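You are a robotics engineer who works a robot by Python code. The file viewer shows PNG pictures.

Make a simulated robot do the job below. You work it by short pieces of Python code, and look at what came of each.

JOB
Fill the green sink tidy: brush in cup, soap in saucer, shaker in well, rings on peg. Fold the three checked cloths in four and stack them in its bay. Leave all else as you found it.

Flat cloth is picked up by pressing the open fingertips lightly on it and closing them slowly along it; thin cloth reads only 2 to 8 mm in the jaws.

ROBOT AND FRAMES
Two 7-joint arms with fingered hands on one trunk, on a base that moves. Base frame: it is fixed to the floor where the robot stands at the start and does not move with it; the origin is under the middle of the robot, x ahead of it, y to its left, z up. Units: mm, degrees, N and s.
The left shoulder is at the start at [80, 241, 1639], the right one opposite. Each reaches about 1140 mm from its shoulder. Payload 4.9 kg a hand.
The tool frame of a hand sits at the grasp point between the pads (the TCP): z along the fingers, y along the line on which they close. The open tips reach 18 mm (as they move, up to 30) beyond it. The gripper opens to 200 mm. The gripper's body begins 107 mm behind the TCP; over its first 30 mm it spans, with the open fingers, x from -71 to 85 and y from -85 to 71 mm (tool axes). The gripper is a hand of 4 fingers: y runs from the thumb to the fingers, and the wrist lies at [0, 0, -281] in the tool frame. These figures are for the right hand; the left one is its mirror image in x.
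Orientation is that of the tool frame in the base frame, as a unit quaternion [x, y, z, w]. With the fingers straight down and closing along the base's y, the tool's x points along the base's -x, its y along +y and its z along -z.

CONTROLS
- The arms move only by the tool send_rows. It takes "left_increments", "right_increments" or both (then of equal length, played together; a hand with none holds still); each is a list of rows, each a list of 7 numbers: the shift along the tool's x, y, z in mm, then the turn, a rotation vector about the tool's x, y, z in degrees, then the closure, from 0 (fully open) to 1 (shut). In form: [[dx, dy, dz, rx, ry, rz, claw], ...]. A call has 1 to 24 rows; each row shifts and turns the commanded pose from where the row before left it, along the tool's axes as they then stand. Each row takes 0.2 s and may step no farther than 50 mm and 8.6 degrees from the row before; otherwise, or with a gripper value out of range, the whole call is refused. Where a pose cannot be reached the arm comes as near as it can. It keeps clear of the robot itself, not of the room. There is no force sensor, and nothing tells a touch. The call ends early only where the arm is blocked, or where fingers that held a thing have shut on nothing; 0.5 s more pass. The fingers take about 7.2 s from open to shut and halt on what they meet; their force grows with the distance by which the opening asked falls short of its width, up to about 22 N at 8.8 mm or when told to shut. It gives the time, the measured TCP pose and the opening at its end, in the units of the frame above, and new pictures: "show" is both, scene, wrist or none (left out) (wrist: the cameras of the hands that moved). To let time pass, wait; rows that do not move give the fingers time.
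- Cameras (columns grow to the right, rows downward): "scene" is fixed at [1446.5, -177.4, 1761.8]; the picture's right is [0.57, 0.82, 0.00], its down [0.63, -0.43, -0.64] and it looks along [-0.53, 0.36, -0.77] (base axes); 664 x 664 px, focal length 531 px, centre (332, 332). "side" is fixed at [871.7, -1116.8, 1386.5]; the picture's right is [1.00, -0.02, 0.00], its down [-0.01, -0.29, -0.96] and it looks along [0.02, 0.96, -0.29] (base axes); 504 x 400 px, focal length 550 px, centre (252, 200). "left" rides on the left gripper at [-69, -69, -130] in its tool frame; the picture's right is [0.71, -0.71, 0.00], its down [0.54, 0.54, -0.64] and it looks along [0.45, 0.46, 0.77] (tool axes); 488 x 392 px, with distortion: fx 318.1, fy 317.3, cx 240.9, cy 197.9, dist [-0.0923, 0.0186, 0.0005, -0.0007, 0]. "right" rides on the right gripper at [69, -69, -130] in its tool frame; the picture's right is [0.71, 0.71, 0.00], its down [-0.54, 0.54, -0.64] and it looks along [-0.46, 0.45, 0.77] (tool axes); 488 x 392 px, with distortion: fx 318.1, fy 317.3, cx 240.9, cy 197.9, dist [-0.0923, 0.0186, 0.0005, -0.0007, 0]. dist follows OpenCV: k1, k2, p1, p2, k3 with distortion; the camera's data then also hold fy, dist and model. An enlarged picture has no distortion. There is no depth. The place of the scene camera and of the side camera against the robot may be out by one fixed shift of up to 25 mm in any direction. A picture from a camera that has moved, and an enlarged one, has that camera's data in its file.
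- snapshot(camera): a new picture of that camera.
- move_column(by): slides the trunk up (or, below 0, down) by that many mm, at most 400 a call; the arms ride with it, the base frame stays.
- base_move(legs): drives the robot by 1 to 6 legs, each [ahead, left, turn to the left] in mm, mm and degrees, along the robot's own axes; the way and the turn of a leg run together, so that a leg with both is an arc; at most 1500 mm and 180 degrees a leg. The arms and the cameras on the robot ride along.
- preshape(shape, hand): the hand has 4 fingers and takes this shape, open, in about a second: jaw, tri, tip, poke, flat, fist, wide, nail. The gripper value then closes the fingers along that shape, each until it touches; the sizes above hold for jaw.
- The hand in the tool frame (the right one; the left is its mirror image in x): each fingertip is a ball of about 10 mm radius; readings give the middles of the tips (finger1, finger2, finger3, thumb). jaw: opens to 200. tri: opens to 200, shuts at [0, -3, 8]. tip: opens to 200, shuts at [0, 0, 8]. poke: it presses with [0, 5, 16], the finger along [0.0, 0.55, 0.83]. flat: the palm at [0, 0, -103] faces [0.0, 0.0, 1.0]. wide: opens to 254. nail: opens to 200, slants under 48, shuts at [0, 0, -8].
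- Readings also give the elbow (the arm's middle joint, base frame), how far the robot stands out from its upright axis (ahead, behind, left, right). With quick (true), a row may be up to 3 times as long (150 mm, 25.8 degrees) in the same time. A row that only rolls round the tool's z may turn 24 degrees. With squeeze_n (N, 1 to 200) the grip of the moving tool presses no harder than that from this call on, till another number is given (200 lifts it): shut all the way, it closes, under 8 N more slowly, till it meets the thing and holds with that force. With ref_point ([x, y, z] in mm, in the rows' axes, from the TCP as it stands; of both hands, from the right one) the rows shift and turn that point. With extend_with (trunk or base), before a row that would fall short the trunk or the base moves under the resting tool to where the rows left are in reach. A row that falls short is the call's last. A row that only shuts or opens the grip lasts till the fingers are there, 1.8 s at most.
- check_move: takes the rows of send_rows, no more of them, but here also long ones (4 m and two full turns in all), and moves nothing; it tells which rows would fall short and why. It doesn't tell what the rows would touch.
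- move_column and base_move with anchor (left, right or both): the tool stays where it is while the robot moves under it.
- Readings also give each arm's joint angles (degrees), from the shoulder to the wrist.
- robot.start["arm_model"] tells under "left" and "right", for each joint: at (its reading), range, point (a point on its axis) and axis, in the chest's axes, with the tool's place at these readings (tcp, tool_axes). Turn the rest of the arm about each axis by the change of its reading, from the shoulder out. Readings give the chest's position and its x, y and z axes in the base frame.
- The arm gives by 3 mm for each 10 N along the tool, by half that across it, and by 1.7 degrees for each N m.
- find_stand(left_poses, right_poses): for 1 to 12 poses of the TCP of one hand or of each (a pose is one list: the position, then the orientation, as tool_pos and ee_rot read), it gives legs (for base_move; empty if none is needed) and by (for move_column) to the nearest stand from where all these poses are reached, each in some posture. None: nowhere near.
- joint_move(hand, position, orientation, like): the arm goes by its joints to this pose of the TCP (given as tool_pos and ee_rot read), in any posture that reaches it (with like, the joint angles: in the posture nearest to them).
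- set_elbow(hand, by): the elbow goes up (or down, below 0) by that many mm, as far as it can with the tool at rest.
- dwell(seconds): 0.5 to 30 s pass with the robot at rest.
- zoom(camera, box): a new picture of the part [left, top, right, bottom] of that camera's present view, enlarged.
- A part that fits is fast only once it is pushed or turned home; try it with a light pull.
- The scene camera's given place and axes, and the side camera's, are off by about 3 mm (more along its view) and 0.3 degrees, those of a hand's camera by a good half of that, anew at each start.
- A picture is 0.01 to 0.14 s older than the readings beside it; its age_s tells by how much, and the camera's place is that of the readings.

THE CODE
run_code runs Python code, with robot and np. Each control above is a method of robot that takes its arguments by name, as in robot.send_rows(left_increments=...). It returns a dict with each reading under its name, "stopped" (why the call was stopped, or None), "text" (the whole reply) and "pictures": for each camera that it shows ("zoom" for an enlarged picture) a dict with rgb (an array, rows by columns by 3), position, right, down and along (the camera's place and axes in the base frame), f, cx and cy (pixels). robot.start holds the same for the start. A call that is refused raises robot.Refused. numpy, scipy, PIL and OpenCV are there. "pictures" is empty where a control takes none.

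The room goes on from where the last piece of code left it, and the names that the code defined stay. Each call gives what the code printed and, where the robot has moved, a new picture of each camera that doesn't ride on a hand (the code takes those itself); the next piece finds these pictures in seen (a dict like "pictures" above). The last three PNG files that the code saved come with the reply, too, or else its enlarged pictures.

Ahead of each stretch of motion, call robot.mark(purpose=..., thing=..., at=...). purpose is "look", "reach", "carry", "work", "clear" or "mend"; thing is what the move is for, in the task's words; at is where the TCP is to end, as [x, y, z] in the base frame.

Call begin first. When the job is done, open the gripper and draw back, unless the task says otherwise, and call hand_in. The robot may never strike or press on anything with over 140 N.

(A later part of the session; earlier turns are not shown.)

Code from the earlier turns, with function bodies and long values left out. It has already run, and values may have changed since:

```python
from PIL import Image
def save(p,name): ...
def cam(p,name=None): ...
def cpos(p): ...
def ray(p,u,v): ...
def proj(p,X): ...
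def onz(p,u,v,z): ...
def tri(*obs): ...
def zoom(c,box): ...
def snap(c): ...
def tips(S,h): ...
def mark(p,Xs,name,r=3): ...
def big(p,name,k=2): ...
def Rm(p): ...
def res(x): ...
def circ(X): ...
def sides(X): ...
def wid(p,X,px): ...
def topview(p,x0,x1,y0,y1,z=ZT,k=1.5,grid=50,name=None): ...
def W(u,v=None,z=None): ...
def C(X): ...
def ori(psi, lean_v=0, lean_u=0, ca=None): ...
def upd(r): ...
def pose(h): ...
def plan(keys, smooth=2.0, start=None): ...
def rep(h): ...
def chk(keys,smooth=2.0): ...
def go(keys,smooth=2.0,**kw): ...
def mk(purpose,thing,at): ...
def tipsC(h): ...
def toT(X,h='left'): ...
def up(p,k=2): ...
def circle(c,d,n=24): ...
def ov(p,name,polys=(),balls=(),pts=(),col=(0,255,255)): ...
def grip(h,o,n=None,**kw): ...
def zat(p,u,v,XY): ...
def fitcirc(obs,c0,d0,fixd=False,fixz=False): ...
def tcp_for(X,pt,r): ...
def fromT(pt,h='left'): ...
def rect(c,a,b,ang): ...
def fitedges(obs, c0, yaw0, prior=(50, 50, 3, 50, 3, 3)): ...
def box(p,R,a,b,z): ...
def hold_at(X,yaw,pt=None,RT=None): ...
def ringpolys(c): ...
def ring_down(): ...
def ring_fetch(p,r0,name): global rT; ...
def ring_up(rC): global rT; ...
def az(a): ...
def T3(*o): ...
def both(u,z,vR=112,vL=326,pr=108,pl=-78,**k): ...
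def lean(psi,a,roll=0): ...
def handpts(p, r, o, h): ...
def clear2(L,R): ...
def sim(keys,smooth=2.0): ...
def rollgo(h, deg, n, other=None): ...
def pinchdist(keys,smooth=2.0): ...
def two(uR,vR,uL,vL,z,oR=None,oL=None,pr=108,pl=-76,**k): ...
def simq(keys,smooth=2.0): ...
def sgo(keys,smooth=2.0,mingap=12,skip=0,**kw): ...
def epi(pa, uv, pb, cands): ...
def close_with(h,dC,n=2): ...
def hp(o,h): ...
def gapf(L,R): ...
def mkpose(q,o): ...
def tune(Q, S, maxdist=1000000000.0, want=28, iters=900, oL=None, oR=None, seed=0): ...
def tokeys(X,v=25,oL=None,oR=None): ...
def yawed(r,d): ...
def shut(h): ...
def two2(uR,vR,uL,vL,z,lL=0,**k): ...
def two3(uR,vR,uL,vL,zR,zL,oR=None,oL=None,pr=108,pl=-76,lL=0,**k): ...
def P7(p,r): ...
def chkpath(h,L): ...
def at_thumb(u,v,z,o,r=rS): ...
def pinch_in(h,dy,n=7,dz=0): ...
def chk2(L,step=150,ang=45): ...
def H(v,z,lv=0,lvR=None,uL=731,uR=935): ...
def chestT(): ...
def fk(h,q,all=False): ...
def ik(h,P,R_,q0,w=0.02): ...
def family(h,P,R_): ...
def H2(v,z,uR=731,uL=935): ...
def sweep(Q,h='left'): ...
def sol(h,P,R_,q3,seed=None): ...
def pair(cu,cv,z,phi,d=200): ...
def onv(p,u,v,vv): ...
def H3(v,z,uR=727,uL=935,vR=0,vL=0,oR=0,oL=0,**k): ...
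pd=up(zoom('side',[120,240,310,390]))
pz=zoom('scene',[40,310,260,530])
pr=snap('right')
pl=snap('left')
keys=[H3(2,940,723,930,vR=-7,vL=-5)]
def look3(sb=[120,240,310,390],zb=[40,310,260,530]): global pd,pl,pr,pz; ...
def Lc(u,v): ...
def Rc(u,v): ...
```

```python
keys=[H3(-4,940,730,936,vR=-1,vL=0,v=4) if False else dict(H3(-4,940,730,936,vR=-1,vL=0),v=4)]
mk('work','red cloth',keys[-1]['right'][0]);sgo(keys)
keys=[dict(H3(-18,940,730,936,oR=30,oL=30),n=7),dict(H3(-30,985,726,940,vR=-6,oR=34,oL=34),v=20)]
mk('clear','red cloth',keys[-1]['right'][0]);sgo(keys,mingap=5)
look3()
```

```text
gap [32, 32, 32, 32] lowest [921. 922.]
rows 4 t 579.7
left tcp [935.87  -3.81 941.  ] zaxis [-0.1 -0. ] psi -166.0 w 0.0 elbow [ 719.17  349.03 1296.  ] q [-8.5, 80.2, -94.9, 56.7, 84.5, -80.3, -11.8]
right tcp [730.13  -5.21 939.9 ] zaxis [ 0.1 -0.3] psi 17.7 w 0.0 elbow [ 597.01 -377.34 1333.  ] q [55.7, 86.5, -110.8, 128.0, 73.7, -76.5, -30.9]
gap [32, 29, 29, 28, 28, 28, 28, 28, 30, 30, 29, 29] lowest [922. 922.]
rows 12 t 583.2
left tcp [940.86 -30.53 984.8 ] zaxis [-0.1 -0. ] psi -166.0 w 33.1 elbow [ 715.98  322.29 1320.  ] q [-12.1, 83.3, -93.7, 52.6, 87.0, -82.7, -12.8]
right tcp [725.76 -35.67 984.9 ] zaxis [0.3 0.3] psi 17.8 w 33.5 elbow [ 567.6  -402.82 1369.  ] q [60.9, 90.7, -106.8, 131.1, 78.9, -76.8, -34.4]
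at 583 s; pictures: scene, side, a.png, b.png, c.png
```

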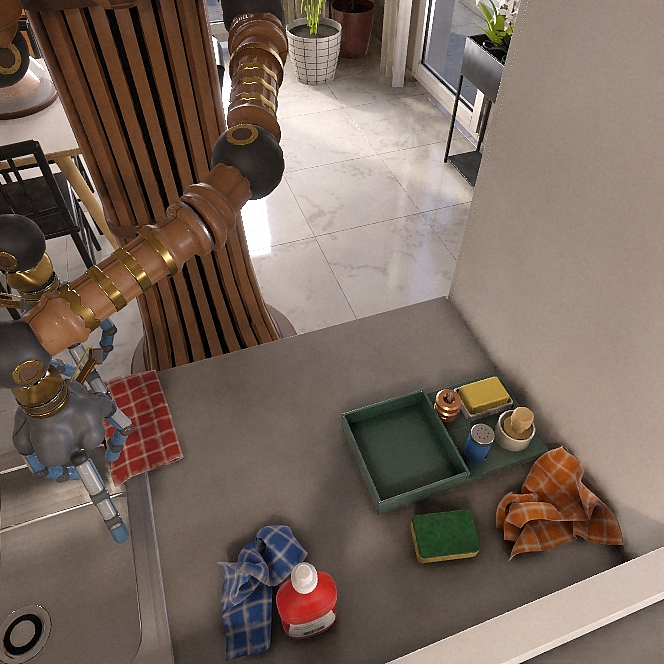

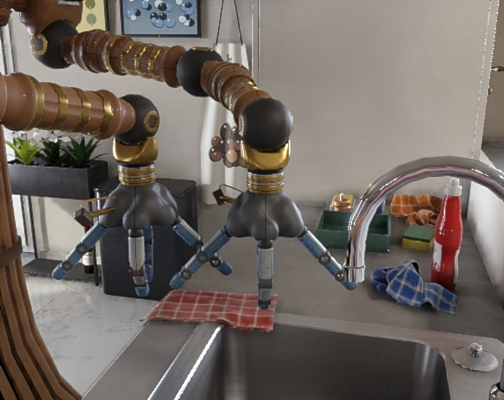

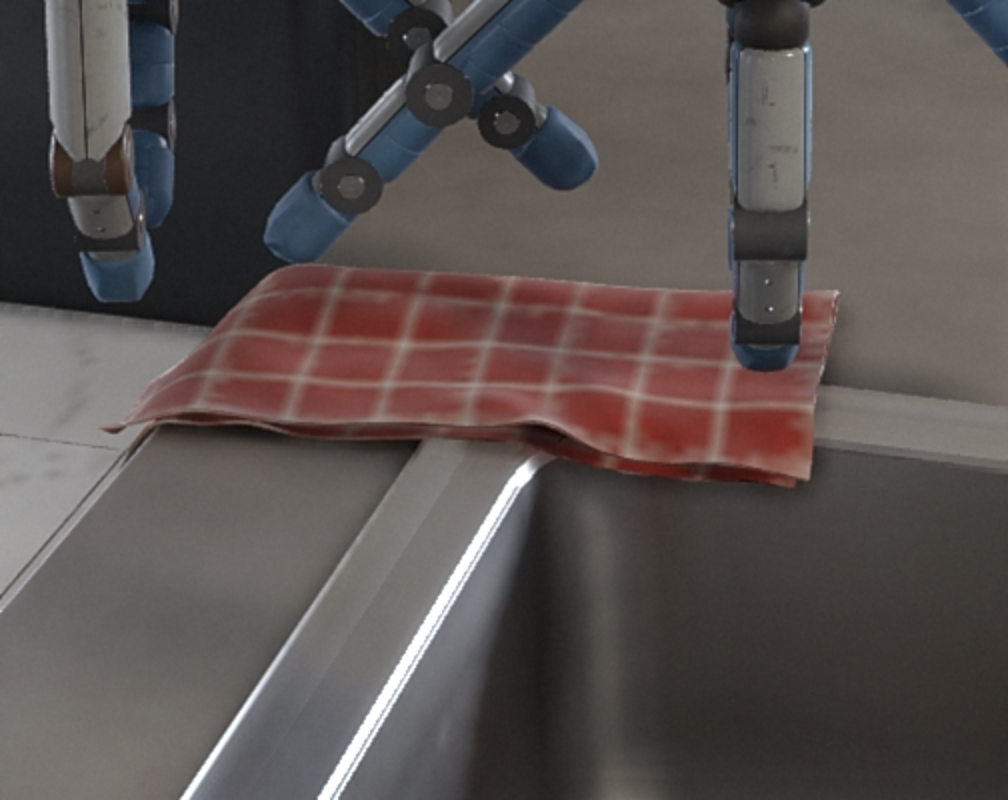

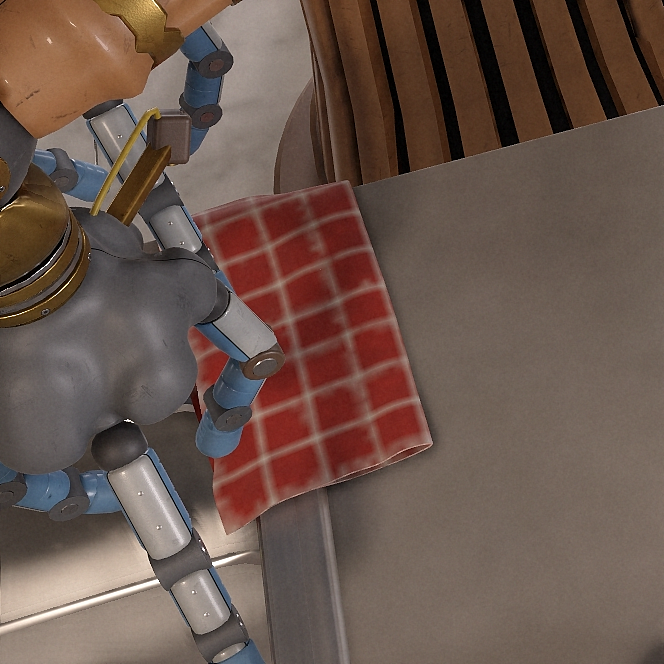

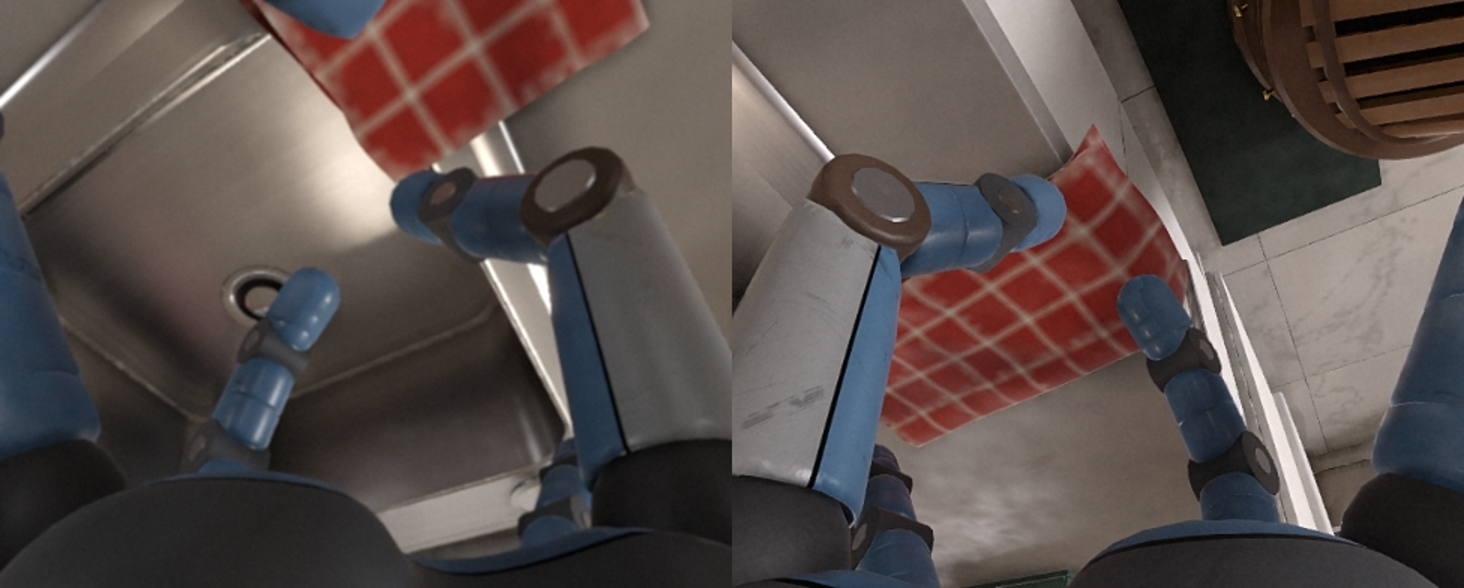

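```python
print('top near');T3((pd,104,430),Rc(1093,124))
print('top far');T3((pd,810,480),(pz,227,534))
print('fold far');T3((pd,838,292),(pz,432,446),Lc(647,28))
pr2=up(zoom('right',[200,60,340,250]));save(pr2,'a.png')
pd2=up(zoom('side',[125,275,225,355]));save(pd2,'b.png')
rF=ori(-86,0,52)
for o in[(688,12,888,62),(727,12,925,36)]:
    P,r,_=at_thumb(*o,r=rF);print(C(P))
chk2([{'left':(W(930,-10,1030),ori(-150)),'right':(W(740,-160,1030),ori(15,10))},{'left':(W(780,10,1030),ori(-105,0,20)),'right':(W(810,-290,1040),ori(5,35))},{'left':at_thumb(680,12,885,62,rF)[:2]},{'left':at_thumb(727,12,925,36,rF)[:2]}])
```

```text
top near
[718.95 -54.41 909.69] [3.7, 3.7]
top far
[954.52 -21.04 908.72] [0.8, 0.8]
fold far
[940.8   97.55 916.13] [0.7, 0.8, 0.4]
[706.81  14.83 924.58]
[737.82  13.92 951.36]
[1, 3, 4, 5] every row is in reach
at 583 s; pictures: scene, side, a.png, b.png
```

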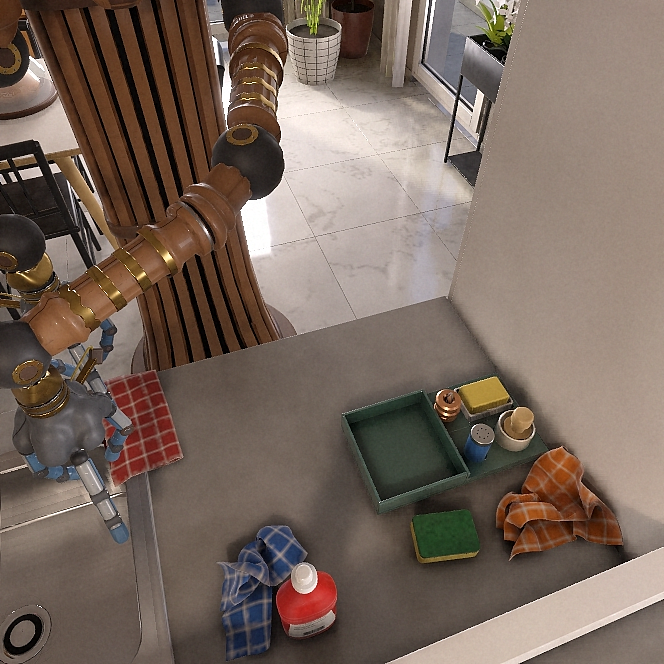

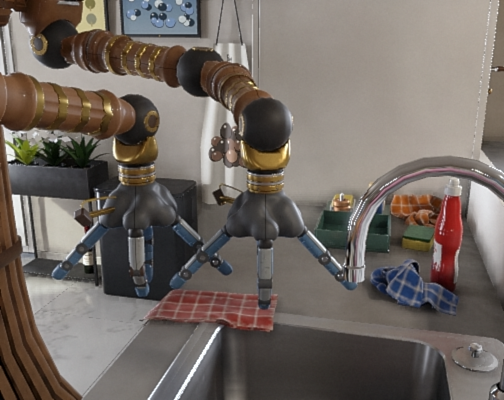

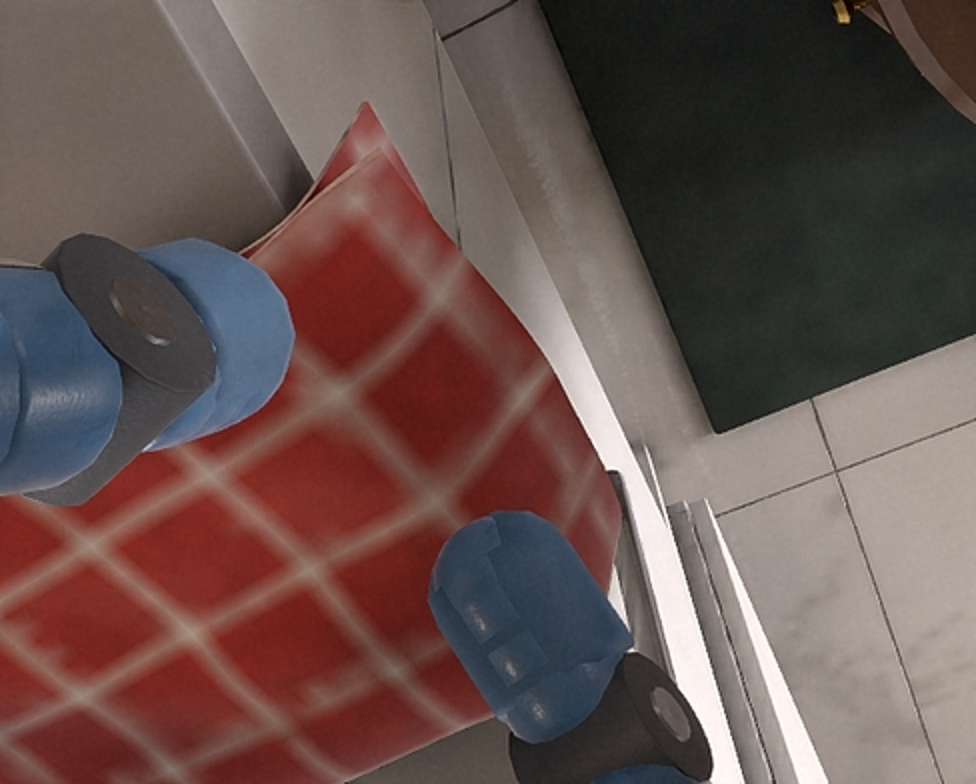

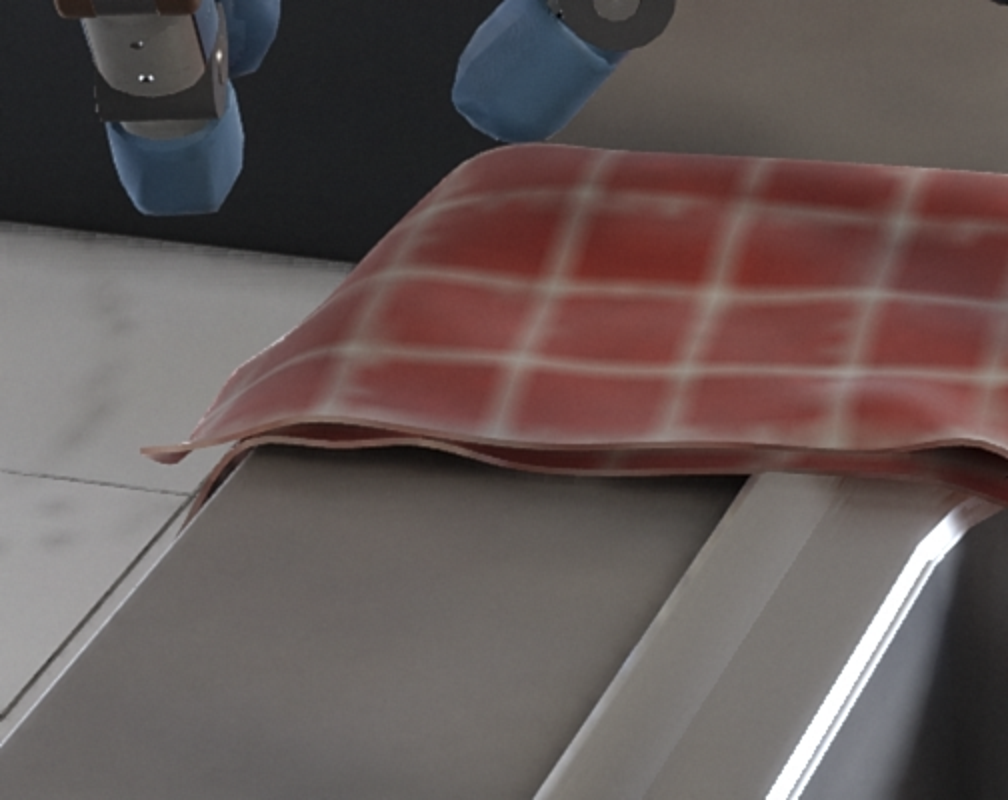

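```python
rF=ori(-86,0,52)
keys=[{'left':(W(945,-15,1015),ori(-162),40),'right':(W(725,-130,1020),ori(16,6),40)},
      {'left':(W(880,0,1040),ori(-135,0,6),48),'right':(W(770,-260,1040),ori(8,25),50)},
      {'left':(W(740,0,1015),ori(-98,0,34),62),'right':(W(820,-300,1040),ori(3,40),62)},
      {'left':at_thumb(678,0,915,62,rF)},
      {'left':at_thumb(686,0,878,62,rF),'v':25}]
chk(keys)
mk('reach','red cloth end',keys[-1]['left'][0]);sgo(keys)
pd=up(zoom('side',[110,265,230,361]));pl=up(zoom('left',[100,20,400,260]));save(pd,'a.png');save(pl,'b.png')
pz=zoom('scene',[70,340,230,500]);save(pz,'c.png')
```

```text
rows 18
every row is in reach
left fingertips at the last pose, as now bent (base frame): [[640.0, -318.0, 930.0], [704.0, -184.0, 929.0], [704.0, -36.0, 913.0], [672.0, -179.0, 888.0]]
right fingertips at the last pose, as now bent (base frame): [[571.0, -478.0, 1046.0], [721.0, -477.0, 1051.0], [855.0, -541.0, 1054.0], [713.0, -517.0, 1017.0]]
gap [17, -12, 14, 57, 62, 76, 90, 96, 101, 108, 119, 132, 145, 156, 164, 173, 182, 186] lowest [862. 971.]
Traceback (most recent call last):
  File "code223", line 8, in <module>
    mk('reach','red cloth end',keys[-1]['left'][0]);sgo(keys)
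                                                    ~~~^^^^^^
  File "code133", line 10, in sgo
    if o[skip:,0].min()<mingap: raise RuntimeError('hands too close, not moved')
                                ^^^^^^^^^^^^^^^^^^^^^^^^^^^^^^^^^^^^^^^^^^^^^^^^
RuntimeError: hands too close, not moved
at 583 s; pictures: scene, side
```

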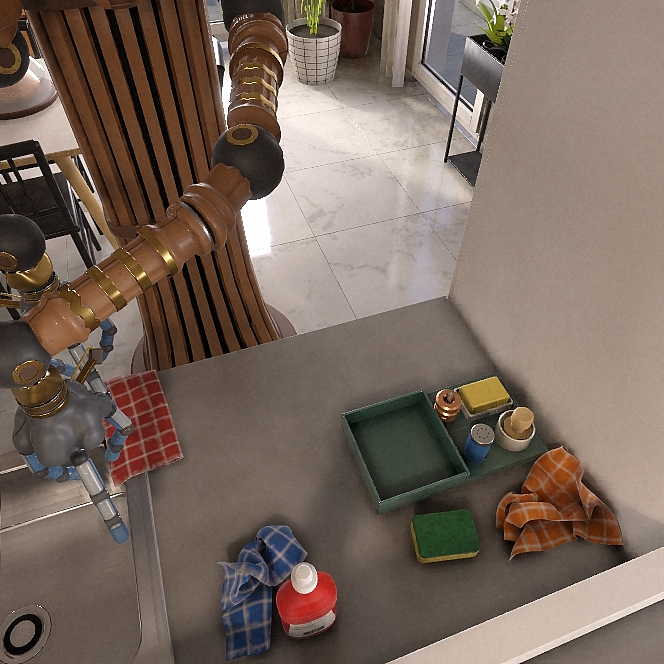

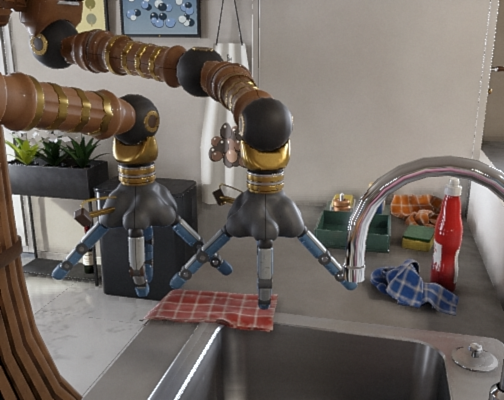

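```python
def part(dl=(25,0,50),dr=(-22,-5,8)):
    pL,pR=C(pose('left')[0]),C(pose('right')[0])
    return [{'left':(W(pL+dl),ori(-150),38),'right':(W(pR+dr),ori(14),38)},
      {'left':(W(pL+[25,20,80]),ori(-125,0,4),46),'right':(W(pR+[-15,-100,25]),ori(8,8),46)},
      {'left':(W(890,5,1060),ori(-108,0,14),54),'right':(W(750,-265,1035),ori(5,26),54)},
      {'left':(W(745,0,1015),ori(-92,0,38),62),'right':(W(820,-300,1040),ori(3,40),62)}]
keys=part()+[{'left':at_thumb(678,0,915,62,rF)},{'left':at_thumb(686,0,878,62,rF),'v':25}]
sim(keys);chk(keys)
```

```text
gap [33, 46, 59, 54, 38, 26, 16, 38, 82, 93, 83, 89, 113, 140, 163, 173, 182, 186] lowest [862. 968.]
rows 18
every row is in reach
left fingertips at the last pose, as now bent (base frame): [[641.0, -318.0, 930.0], [704.0, -184.0, 929.0], [705.0, -36.0, 913.0], [672.0, -179.0, 888.0]]
right fingertips at the last pose, as now bent (base frame): [[571.0, -478.0, 1046.0], [721.0, -477.0, 1051.0], [855.0, -541.0, 1053.0], [713.0, -517.0, 1017.0]]
at 583 s; pictures: scene, side
```

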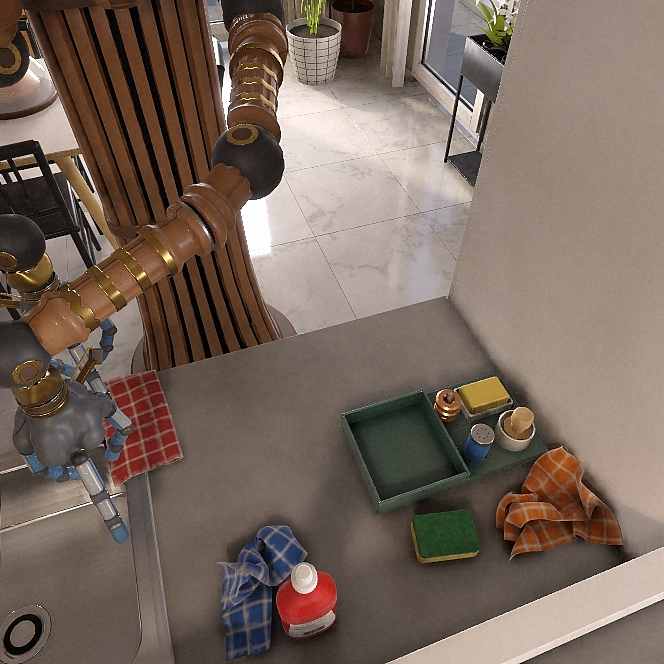

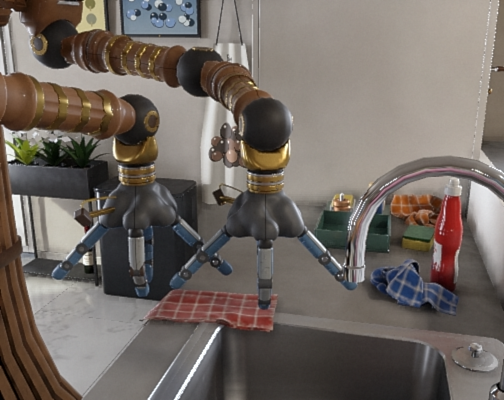

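```python
def part():
    pL,pR=C(pose('left')[0]),C(pose('right')[0])
    return [{'left':(W(pL+[25,0,50]),ori(-150),38),'right':(W(pR+[-22,-5,8]),ori(14),38)},
      {'left':(W(pL+[28,20,92]),ori(-125,0,4),46),'right':(W(pR+[-26,-105,22]),ori(8,8),46)},
      {'left':(W(895,5,1068),ori(-108,0,14),54),'right':(W(740,-265,1030),ori(5,26),54)},
      {'left':(W(745,0,1015),ori(-92,0,38),62),'right':(W(820,-300,1040),ori(3,40),62)}]
keys=part()+[{'left':at_thumb(678,0,915,62,rF)},{'left':at_thumb(686,0,878,62,rF),'v':25}]
mk('reach','red cloth end',keys[-1]['left'][0]);sgo(keys,mingap=20)
pd=up(zoom('side',[110,265,230,361]));pl=up(zoom('left',[100,20,400,260]));save(pd,'a.png');save(pl,'b.png')
pz=zoom('scene',[70,340,230,500]);save(pz,'c.png')
```

```text
gap [33, 46, 59, 55, 44, 41, 35, 47, 83, 100, 85, 88, 112, 141, 163, 173, 182, 186] lowest [862. 968.]
rows 18 t 587.2
left tcp [704.4   2.7 914. ] zaxis [52.2 -0.4] psi -83.4 w 60.8 elbow [ 702.86  309.46 1269.  ] q [-14.8, 78.9, -121.2, 111.4, 29.1, -103.7, 140.0]
right tcp [ 821.   -299.52 1041.  ] zaxis [-0.5 39.9] psi 3.7 w 60.5 elbow [ 407.67 -470.52 1299.  ] q [83.6, 80.5, -93.9, 86.2, 120.5, -83.6, -91.7]
at 587 s; pictures: scene, side, a.png, b.png, c.png
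```

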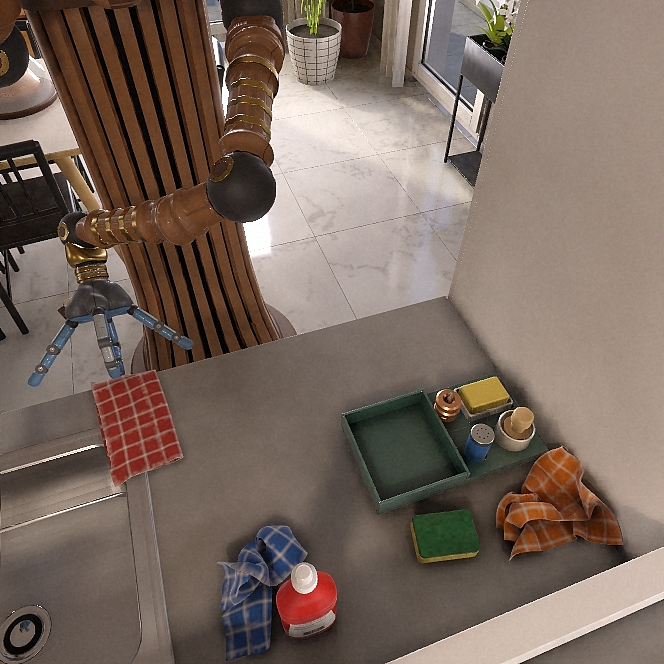

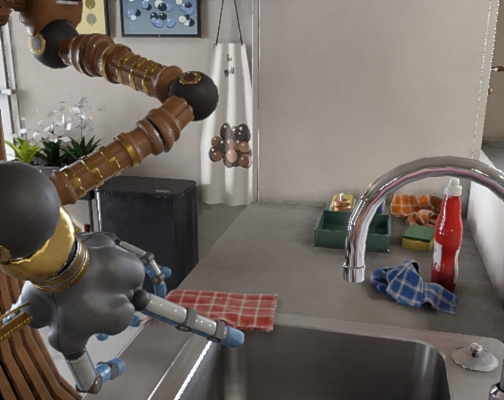

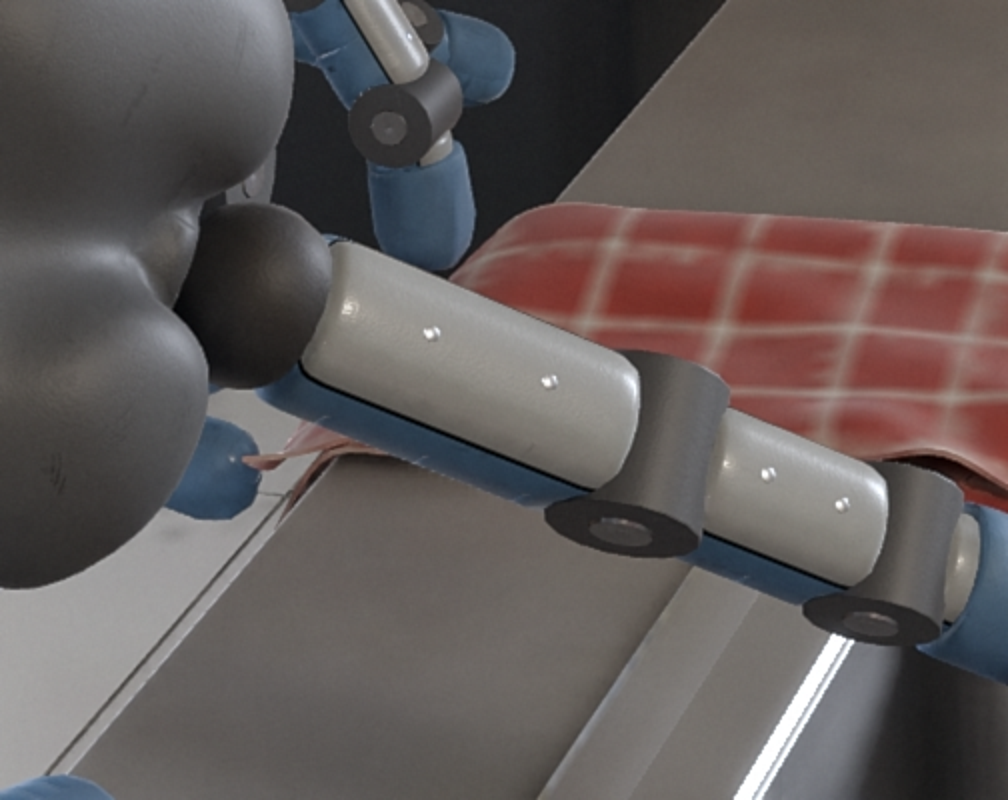

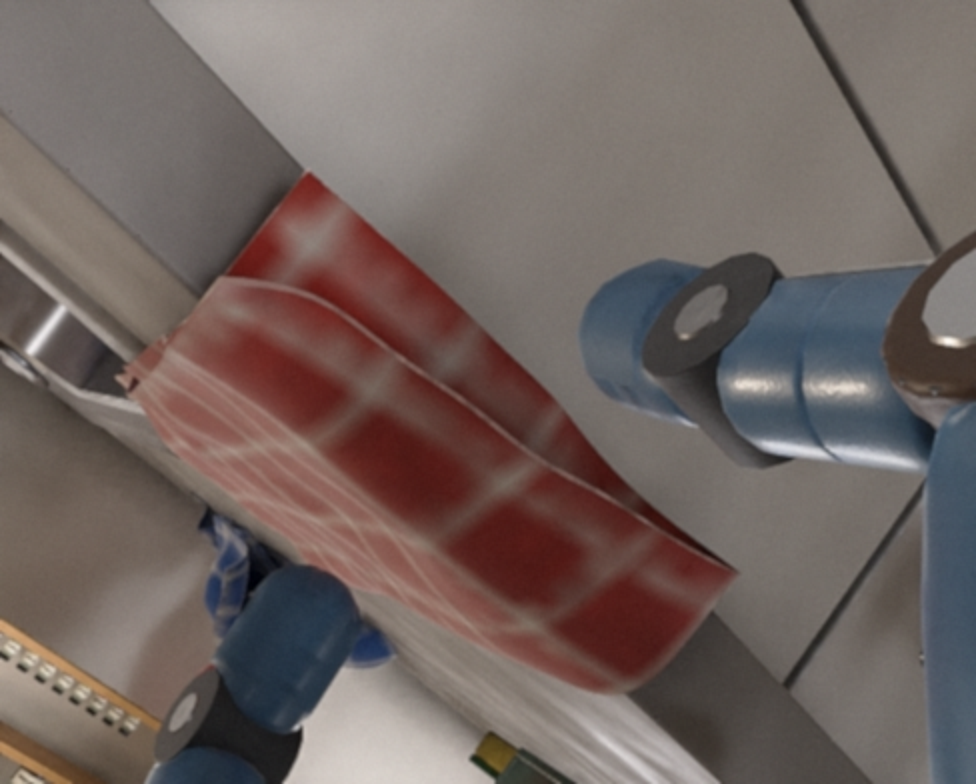

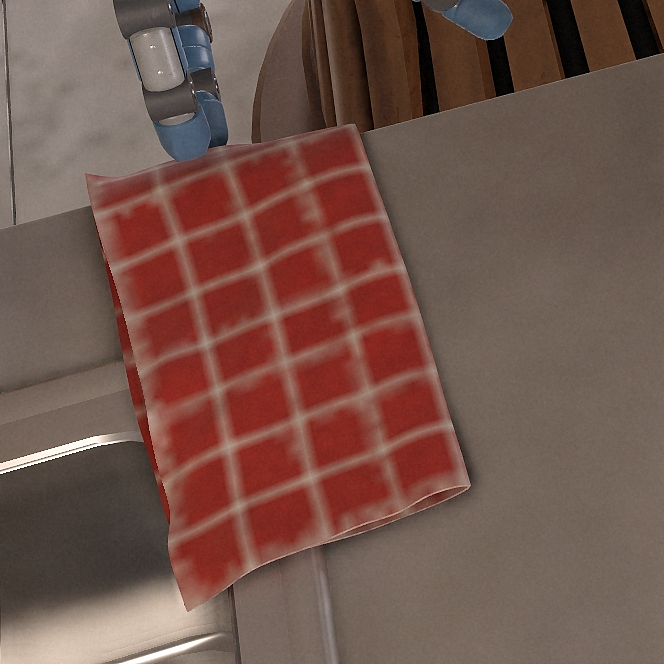

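```python
print('lower corner');T3((pl,309,172),(pr2,366,102))
print('top corner');T3((pl,220,279),(pr2,381,150),(pz,86,174))
Lr=[(381,150),(420,200),(462,253),(500,298),(545,360),(580,425),(610,475),(620,520),(612,580)]
print('top edge')
for uv in[(310,297),(400,358),(480,415),(550,468),(650,523),(738,572)]: epi(pl,uv,pr2,Lr)
def onu(p,u,v,uu):
    o,d=ray(p,u,v);o=C(o);d=C(d);return o+d*(uu-o[0])/d[0]
print('lower edge if u=724')
for uv in[(309,172),(400,253),(480,326),(550,395),(620,478),(680,532),(738,572)]: print(np.round(onu(pl,*uv,724)))
print('slab',[np.round(onu(pl,*uv,736)) for uv in[(0,112),(190,290),(150,0),(300,168),(635,697),(720,784),(715,612),(870,784)]])
print(tipsC('left'))
```

```text
lower corner
[720.28 -48.5  884.41] [0.0, 0.0]
top corner
[716.79 -48.54 908.45] [0.8, 0.9, 0.8]
top edge
0.1 [717.73 -36.7  899.42] [409.24 186.21]
0.1 [715.18 -19.65 896.67] [462. 253.]
0.0 [712.34  -3.09 894.53] [510.86 312.97]
0.0 [710.58  13.17 892.57] [549.83 368.97]
0.1 [710.59  37.95 885.66] [589.31 440.52]
0.0 [712.7   65.   877.88] [617.93 510.69]
lower edge if u=724
[724. -48. 883.]
[724. -28. 881.]
[724.  -9. 879.]
[724.  11. 878.]
[724.  35. 879.]
[724.  56. 877.]
[724.  75. 873.]
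slab [array([736., -85., 908.]), array([736., -49., 908.]), array([736., -81., 879.]), array([736., -48., 879.]), array([736.,  83., 907.]), array([736., 122., 909.]), array([736.,  87., 879.]), array([736., 171., 880.])]
[[ 699.92 -143.42  930.97]
 [ 735.39    5.85  939.93]
 [ 689.58  147.52  912.62]
 [ 686.59   -1.09  877.16]]
at 587 s; pictures: none, as the robot has not moved
```

```python
v0=-2
keys=[{'left':at_thumb(700,v0,864,74,rF),'v':15},{'left':at_thumb(724,v0,864,74,rF),'v':10},{'left':at_thumb(724.5,v0,872,72,rF),'v':5}]
mk('reach','red cloth end',keys[-1]['left'][0]);sgo(keys,smooth=1.0)
pl=up(zoom('left',[100,20,400,260]));save(pl,'b.png');print(tipsC('left'))
```

```text
gap [188, 189, 186, 182, 178, 174, 173] lowest [850. 999.]
rows 7 t 588.9
left tcp [746.4    2.05 912.  ] zaxis [51.6  0.7] psi -82.4 w 72.2 elbow [ 709.15  324.6  1275.  ] q [-12.6, 79.8, -120.5, 107.8, 29.5, -99.4, 137.0]
[[ 745.31 -144.17  928.72]
 [ 782.1     5.65  941.86]
 [ 726.95  146.33  909.41]
 [ 724.33   -1.75  871.15]]
at 589 s; pictures: scene, side, b.png
```

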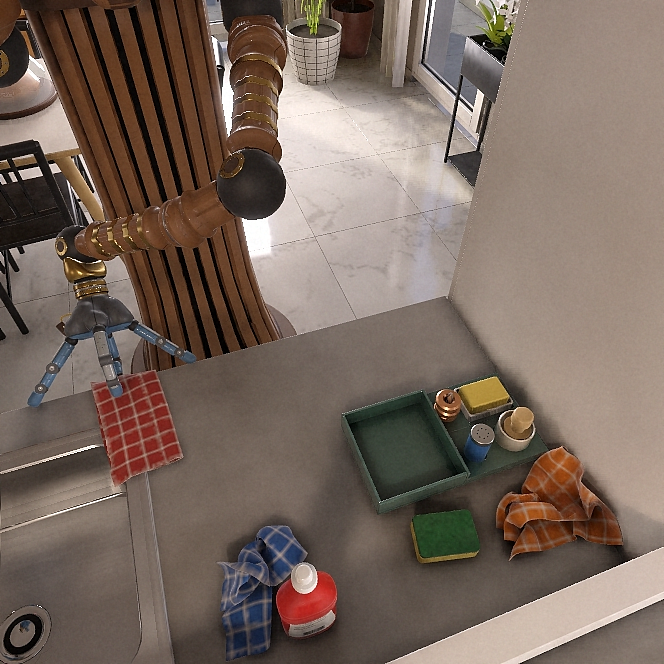

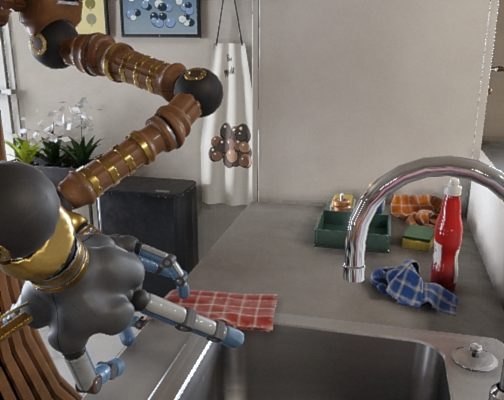

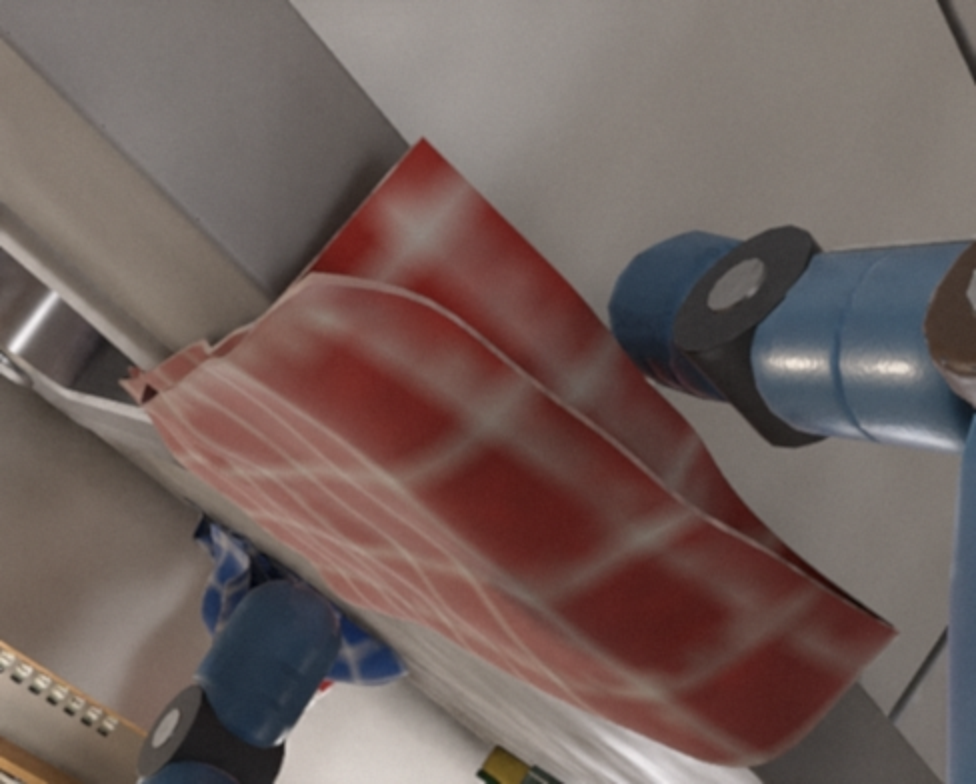

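```python
keys=[{'left':at_thumb(716,v0,879,70,rF),'v':6},{'left':at_thumb(712,v0,887,62,rF),'v':6},{'left':at_thumb(714,v0,898,52,rF),'v':6},{'left':at_thumb(718,v0,910,44,rF),'v':6},{'left':at_thumb(720,v0,918,38,rF),'v':6}]
mk('reach','red cloth end',keys[-1]['left'][0]);sgo(keys,smooth=1.0)
pl=up(zoom('left',[100,20,400,260]));save(pl,'b.png');print(tipsC('left'))
pz=zoom('scene',[70,340,230,500]);save(pz,'c.png')
```

```text
gap [172, 172, 172, 172, 170, 167, 163, 160, 158] lowest [859. 999.]
rows 9 t 591.3
left tcp [731.72  -0.33 945.  ] zaxis [52.2 -0.2] psi -84.4 w 37.4 elbow [ 712.12  321.26 1296.  ] q [-13.0, 82.4, -119.2, 111.9, 31.3, -102.0, 136.8]
[[ 729.26 -141.85  957.53]
 [ 749.27    0.95  958.67]
 [ 720.37  140.97  943.56]
 [ 721.92   -1.42  921.75]]
at 592 s; pictures: scene, side, b.png, c.png
```

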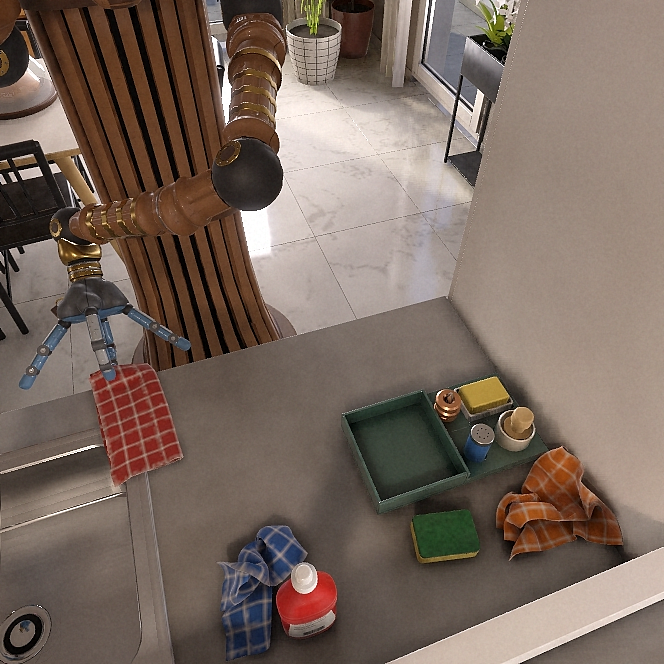

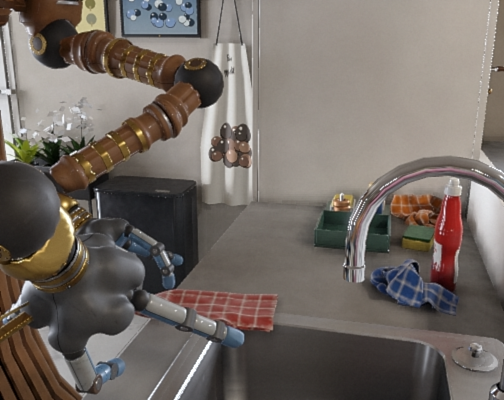

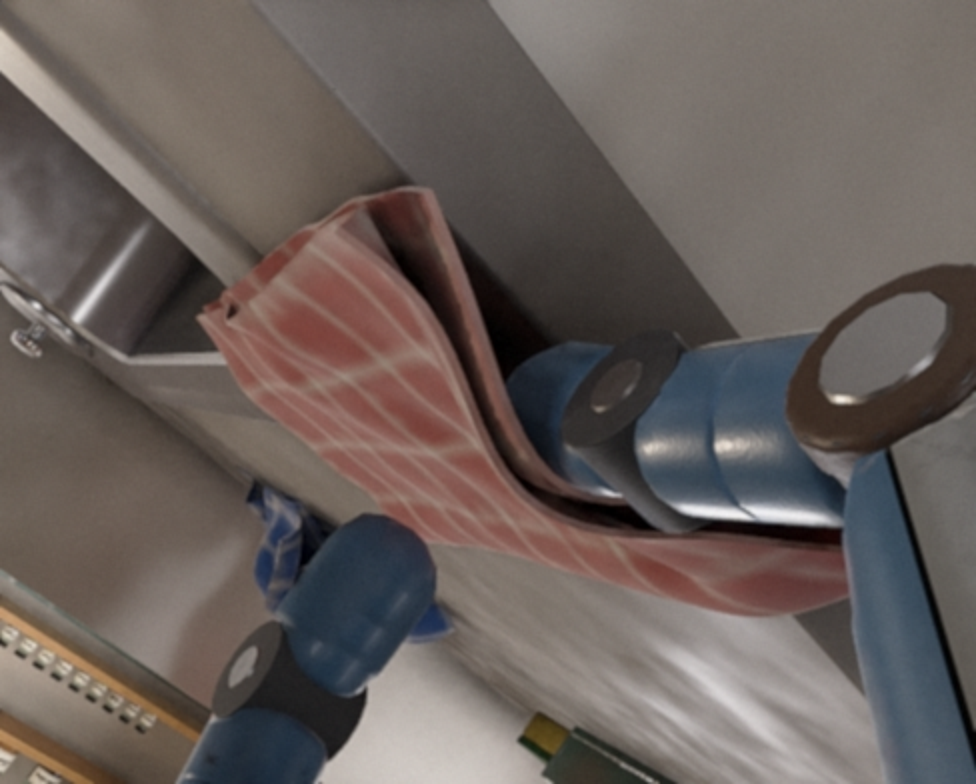

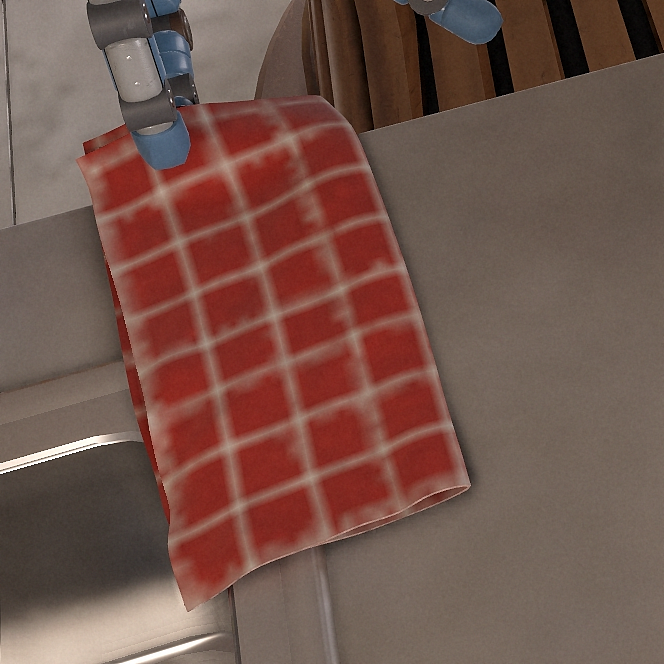

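```python
mk('reach','red cloth end',pose('left')[0]+pose('left')[1].apply([0,-19,-2]))
pinch_in('left',-19,7,-2)
pl=up(zoom('left',[100,20,400,260]));save(pl,'b.png');print(tipsC('left'))
pz=zoom('scene',[70,340,230,500]);save(pz,'c.png')
for uv in[(188,610),(240,573),(320,545),(400,515),(470,485),(440,400),(400,260),(370,170),(100,230),(130,340),(160,480)]: print(uv,np.round(C(onz(pz,*uv,917))))
```

```text
pinch None 594.0 0.0 [[-136.1, 0.3, -4.7], [0.9, 7.5, 12.1], [132.9, 0.4, -2.8], [0.7, -11.0, 11.7]]
left tcp [718.51  -1.28 931.5 ] zaxis [52.2 -0.2] psi -84.4 w 0.0 elbow [ 707.87  313.91 1282.  ] q [-14.0, 80.6, -119.8, 111.5, 30.3, -103.0, 137.7]
[[ 719.59 -137.1   941.37]
 [ 732.63    0.03  929.96]
 [ 712.04  131.42  926.93]
 [ 721.01   -1.28  915.62]]
(188, 610) [958. -19. 917.]
(240, 573) [949.   3. 917.]
(320, 545) [947.  35. 917.]
(400, 515) [945.  68. 917.]
(470, 485) [941.  98. 917.]
(440, 400) [896.  92. 917.]
(400, 260) [819.  86. 917.]
(370, 170) [764.  79. 917.]
(100, 230) [757. -42. 917.]
(130, 340) [821. -33. 917.]
(160, 480) [895. -25. 917.]
at 595 s; pictures: scene, side, b.png, c.png
```

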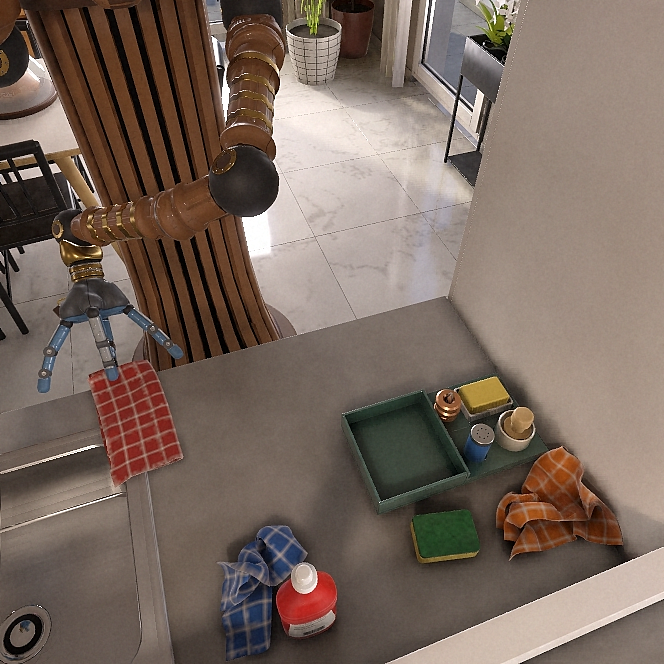

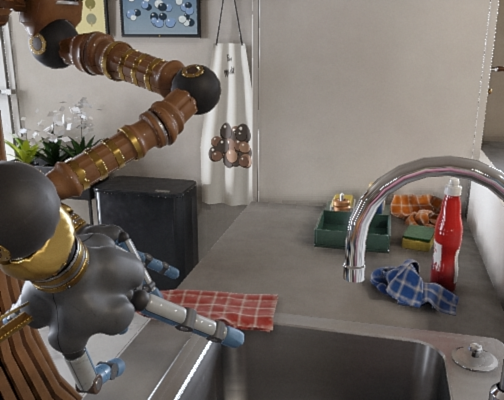

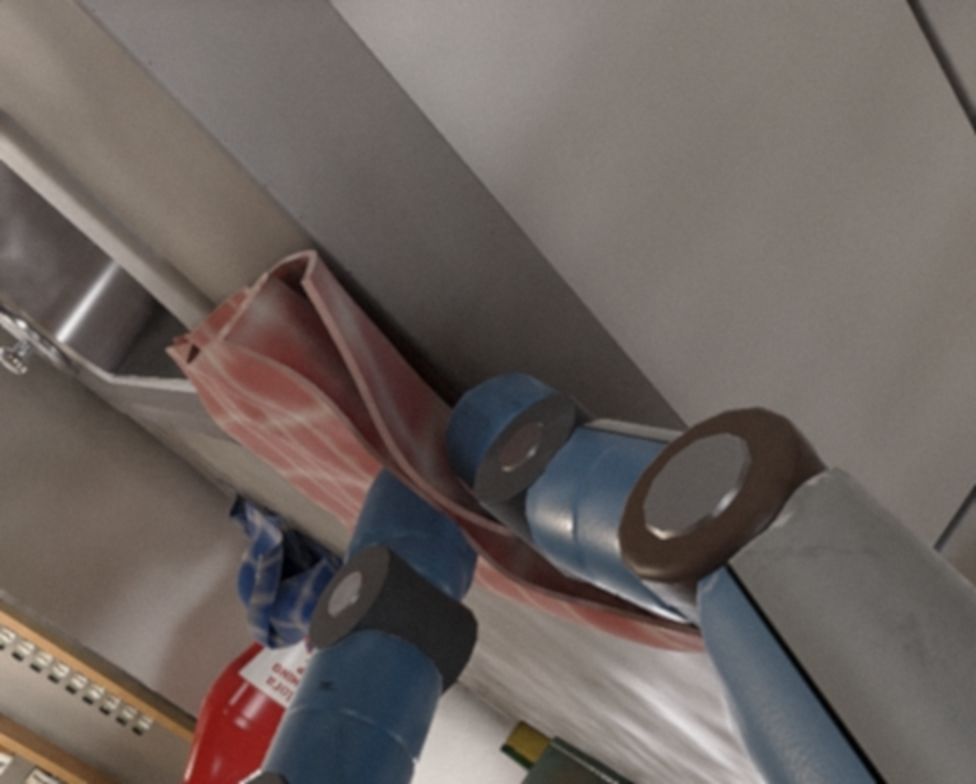

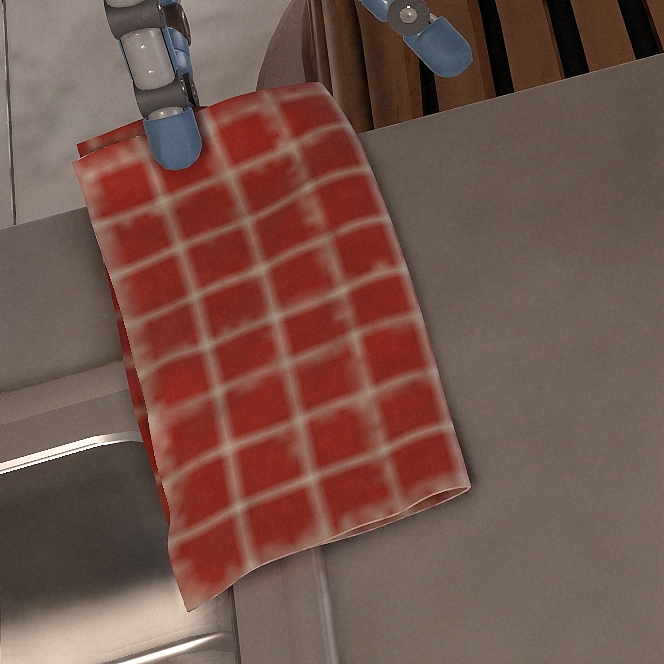

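```python
def flipkey(u,z,a,v0=-1,u0=727,yaw=6.5,o=0,dv=0,v=20):
    r=yawed(ori(-90,0,a),yaw);g=W(u,v0+(u-u0)*np.tan(np.radians(yaw))+dv,z)
    return {'left':(g-r.apply([0,0,11]),r,o),'v':v}
keys=[flipkey(742,962,42),flipkey(782,1003,22),flipkey(828,1016,4),flipkey(872,1000,-4),flipkey(905,962,-6)]
chk(keys)
mk('work','red cloth',keys[-1]['left'][0]);sgo(keys)
pl=up(snap('left'));save(pl,'b.png');pd=up(zoom('side',[170,255,310,366]));save(pd,'a.png')
pr=up(zoom('right',[100,20,400,260]));save(pr,'c.png')
```

```text
rows 15
every row is in reach
left fingertips at the last pose, as now bent (base frame): [[862.0, -331.0, 967.0], [886.0, -218.0, 961.0], [897.0, -103.0, 967.0], [868.0, -215.0, 963.0]]
gap [190, 181, 169, 159, 151, 145, 142, 142, 145, 151, 160, 169, 172, 176, 177] lowest [897. 999.]
rows 15 t 600.8
left tcp [906.29  18.5  973.3 ] zaxis [-6.  -0.9] psi -83.8 w 0.0 elbow [ 724.86  385.75 1291.  ] q [-3.7, 79.0, -88.9, 63.3, 85.5, -87.5, 71.2]
at 602 s; pictures: scene, side, b.png, a.png, c.png
```

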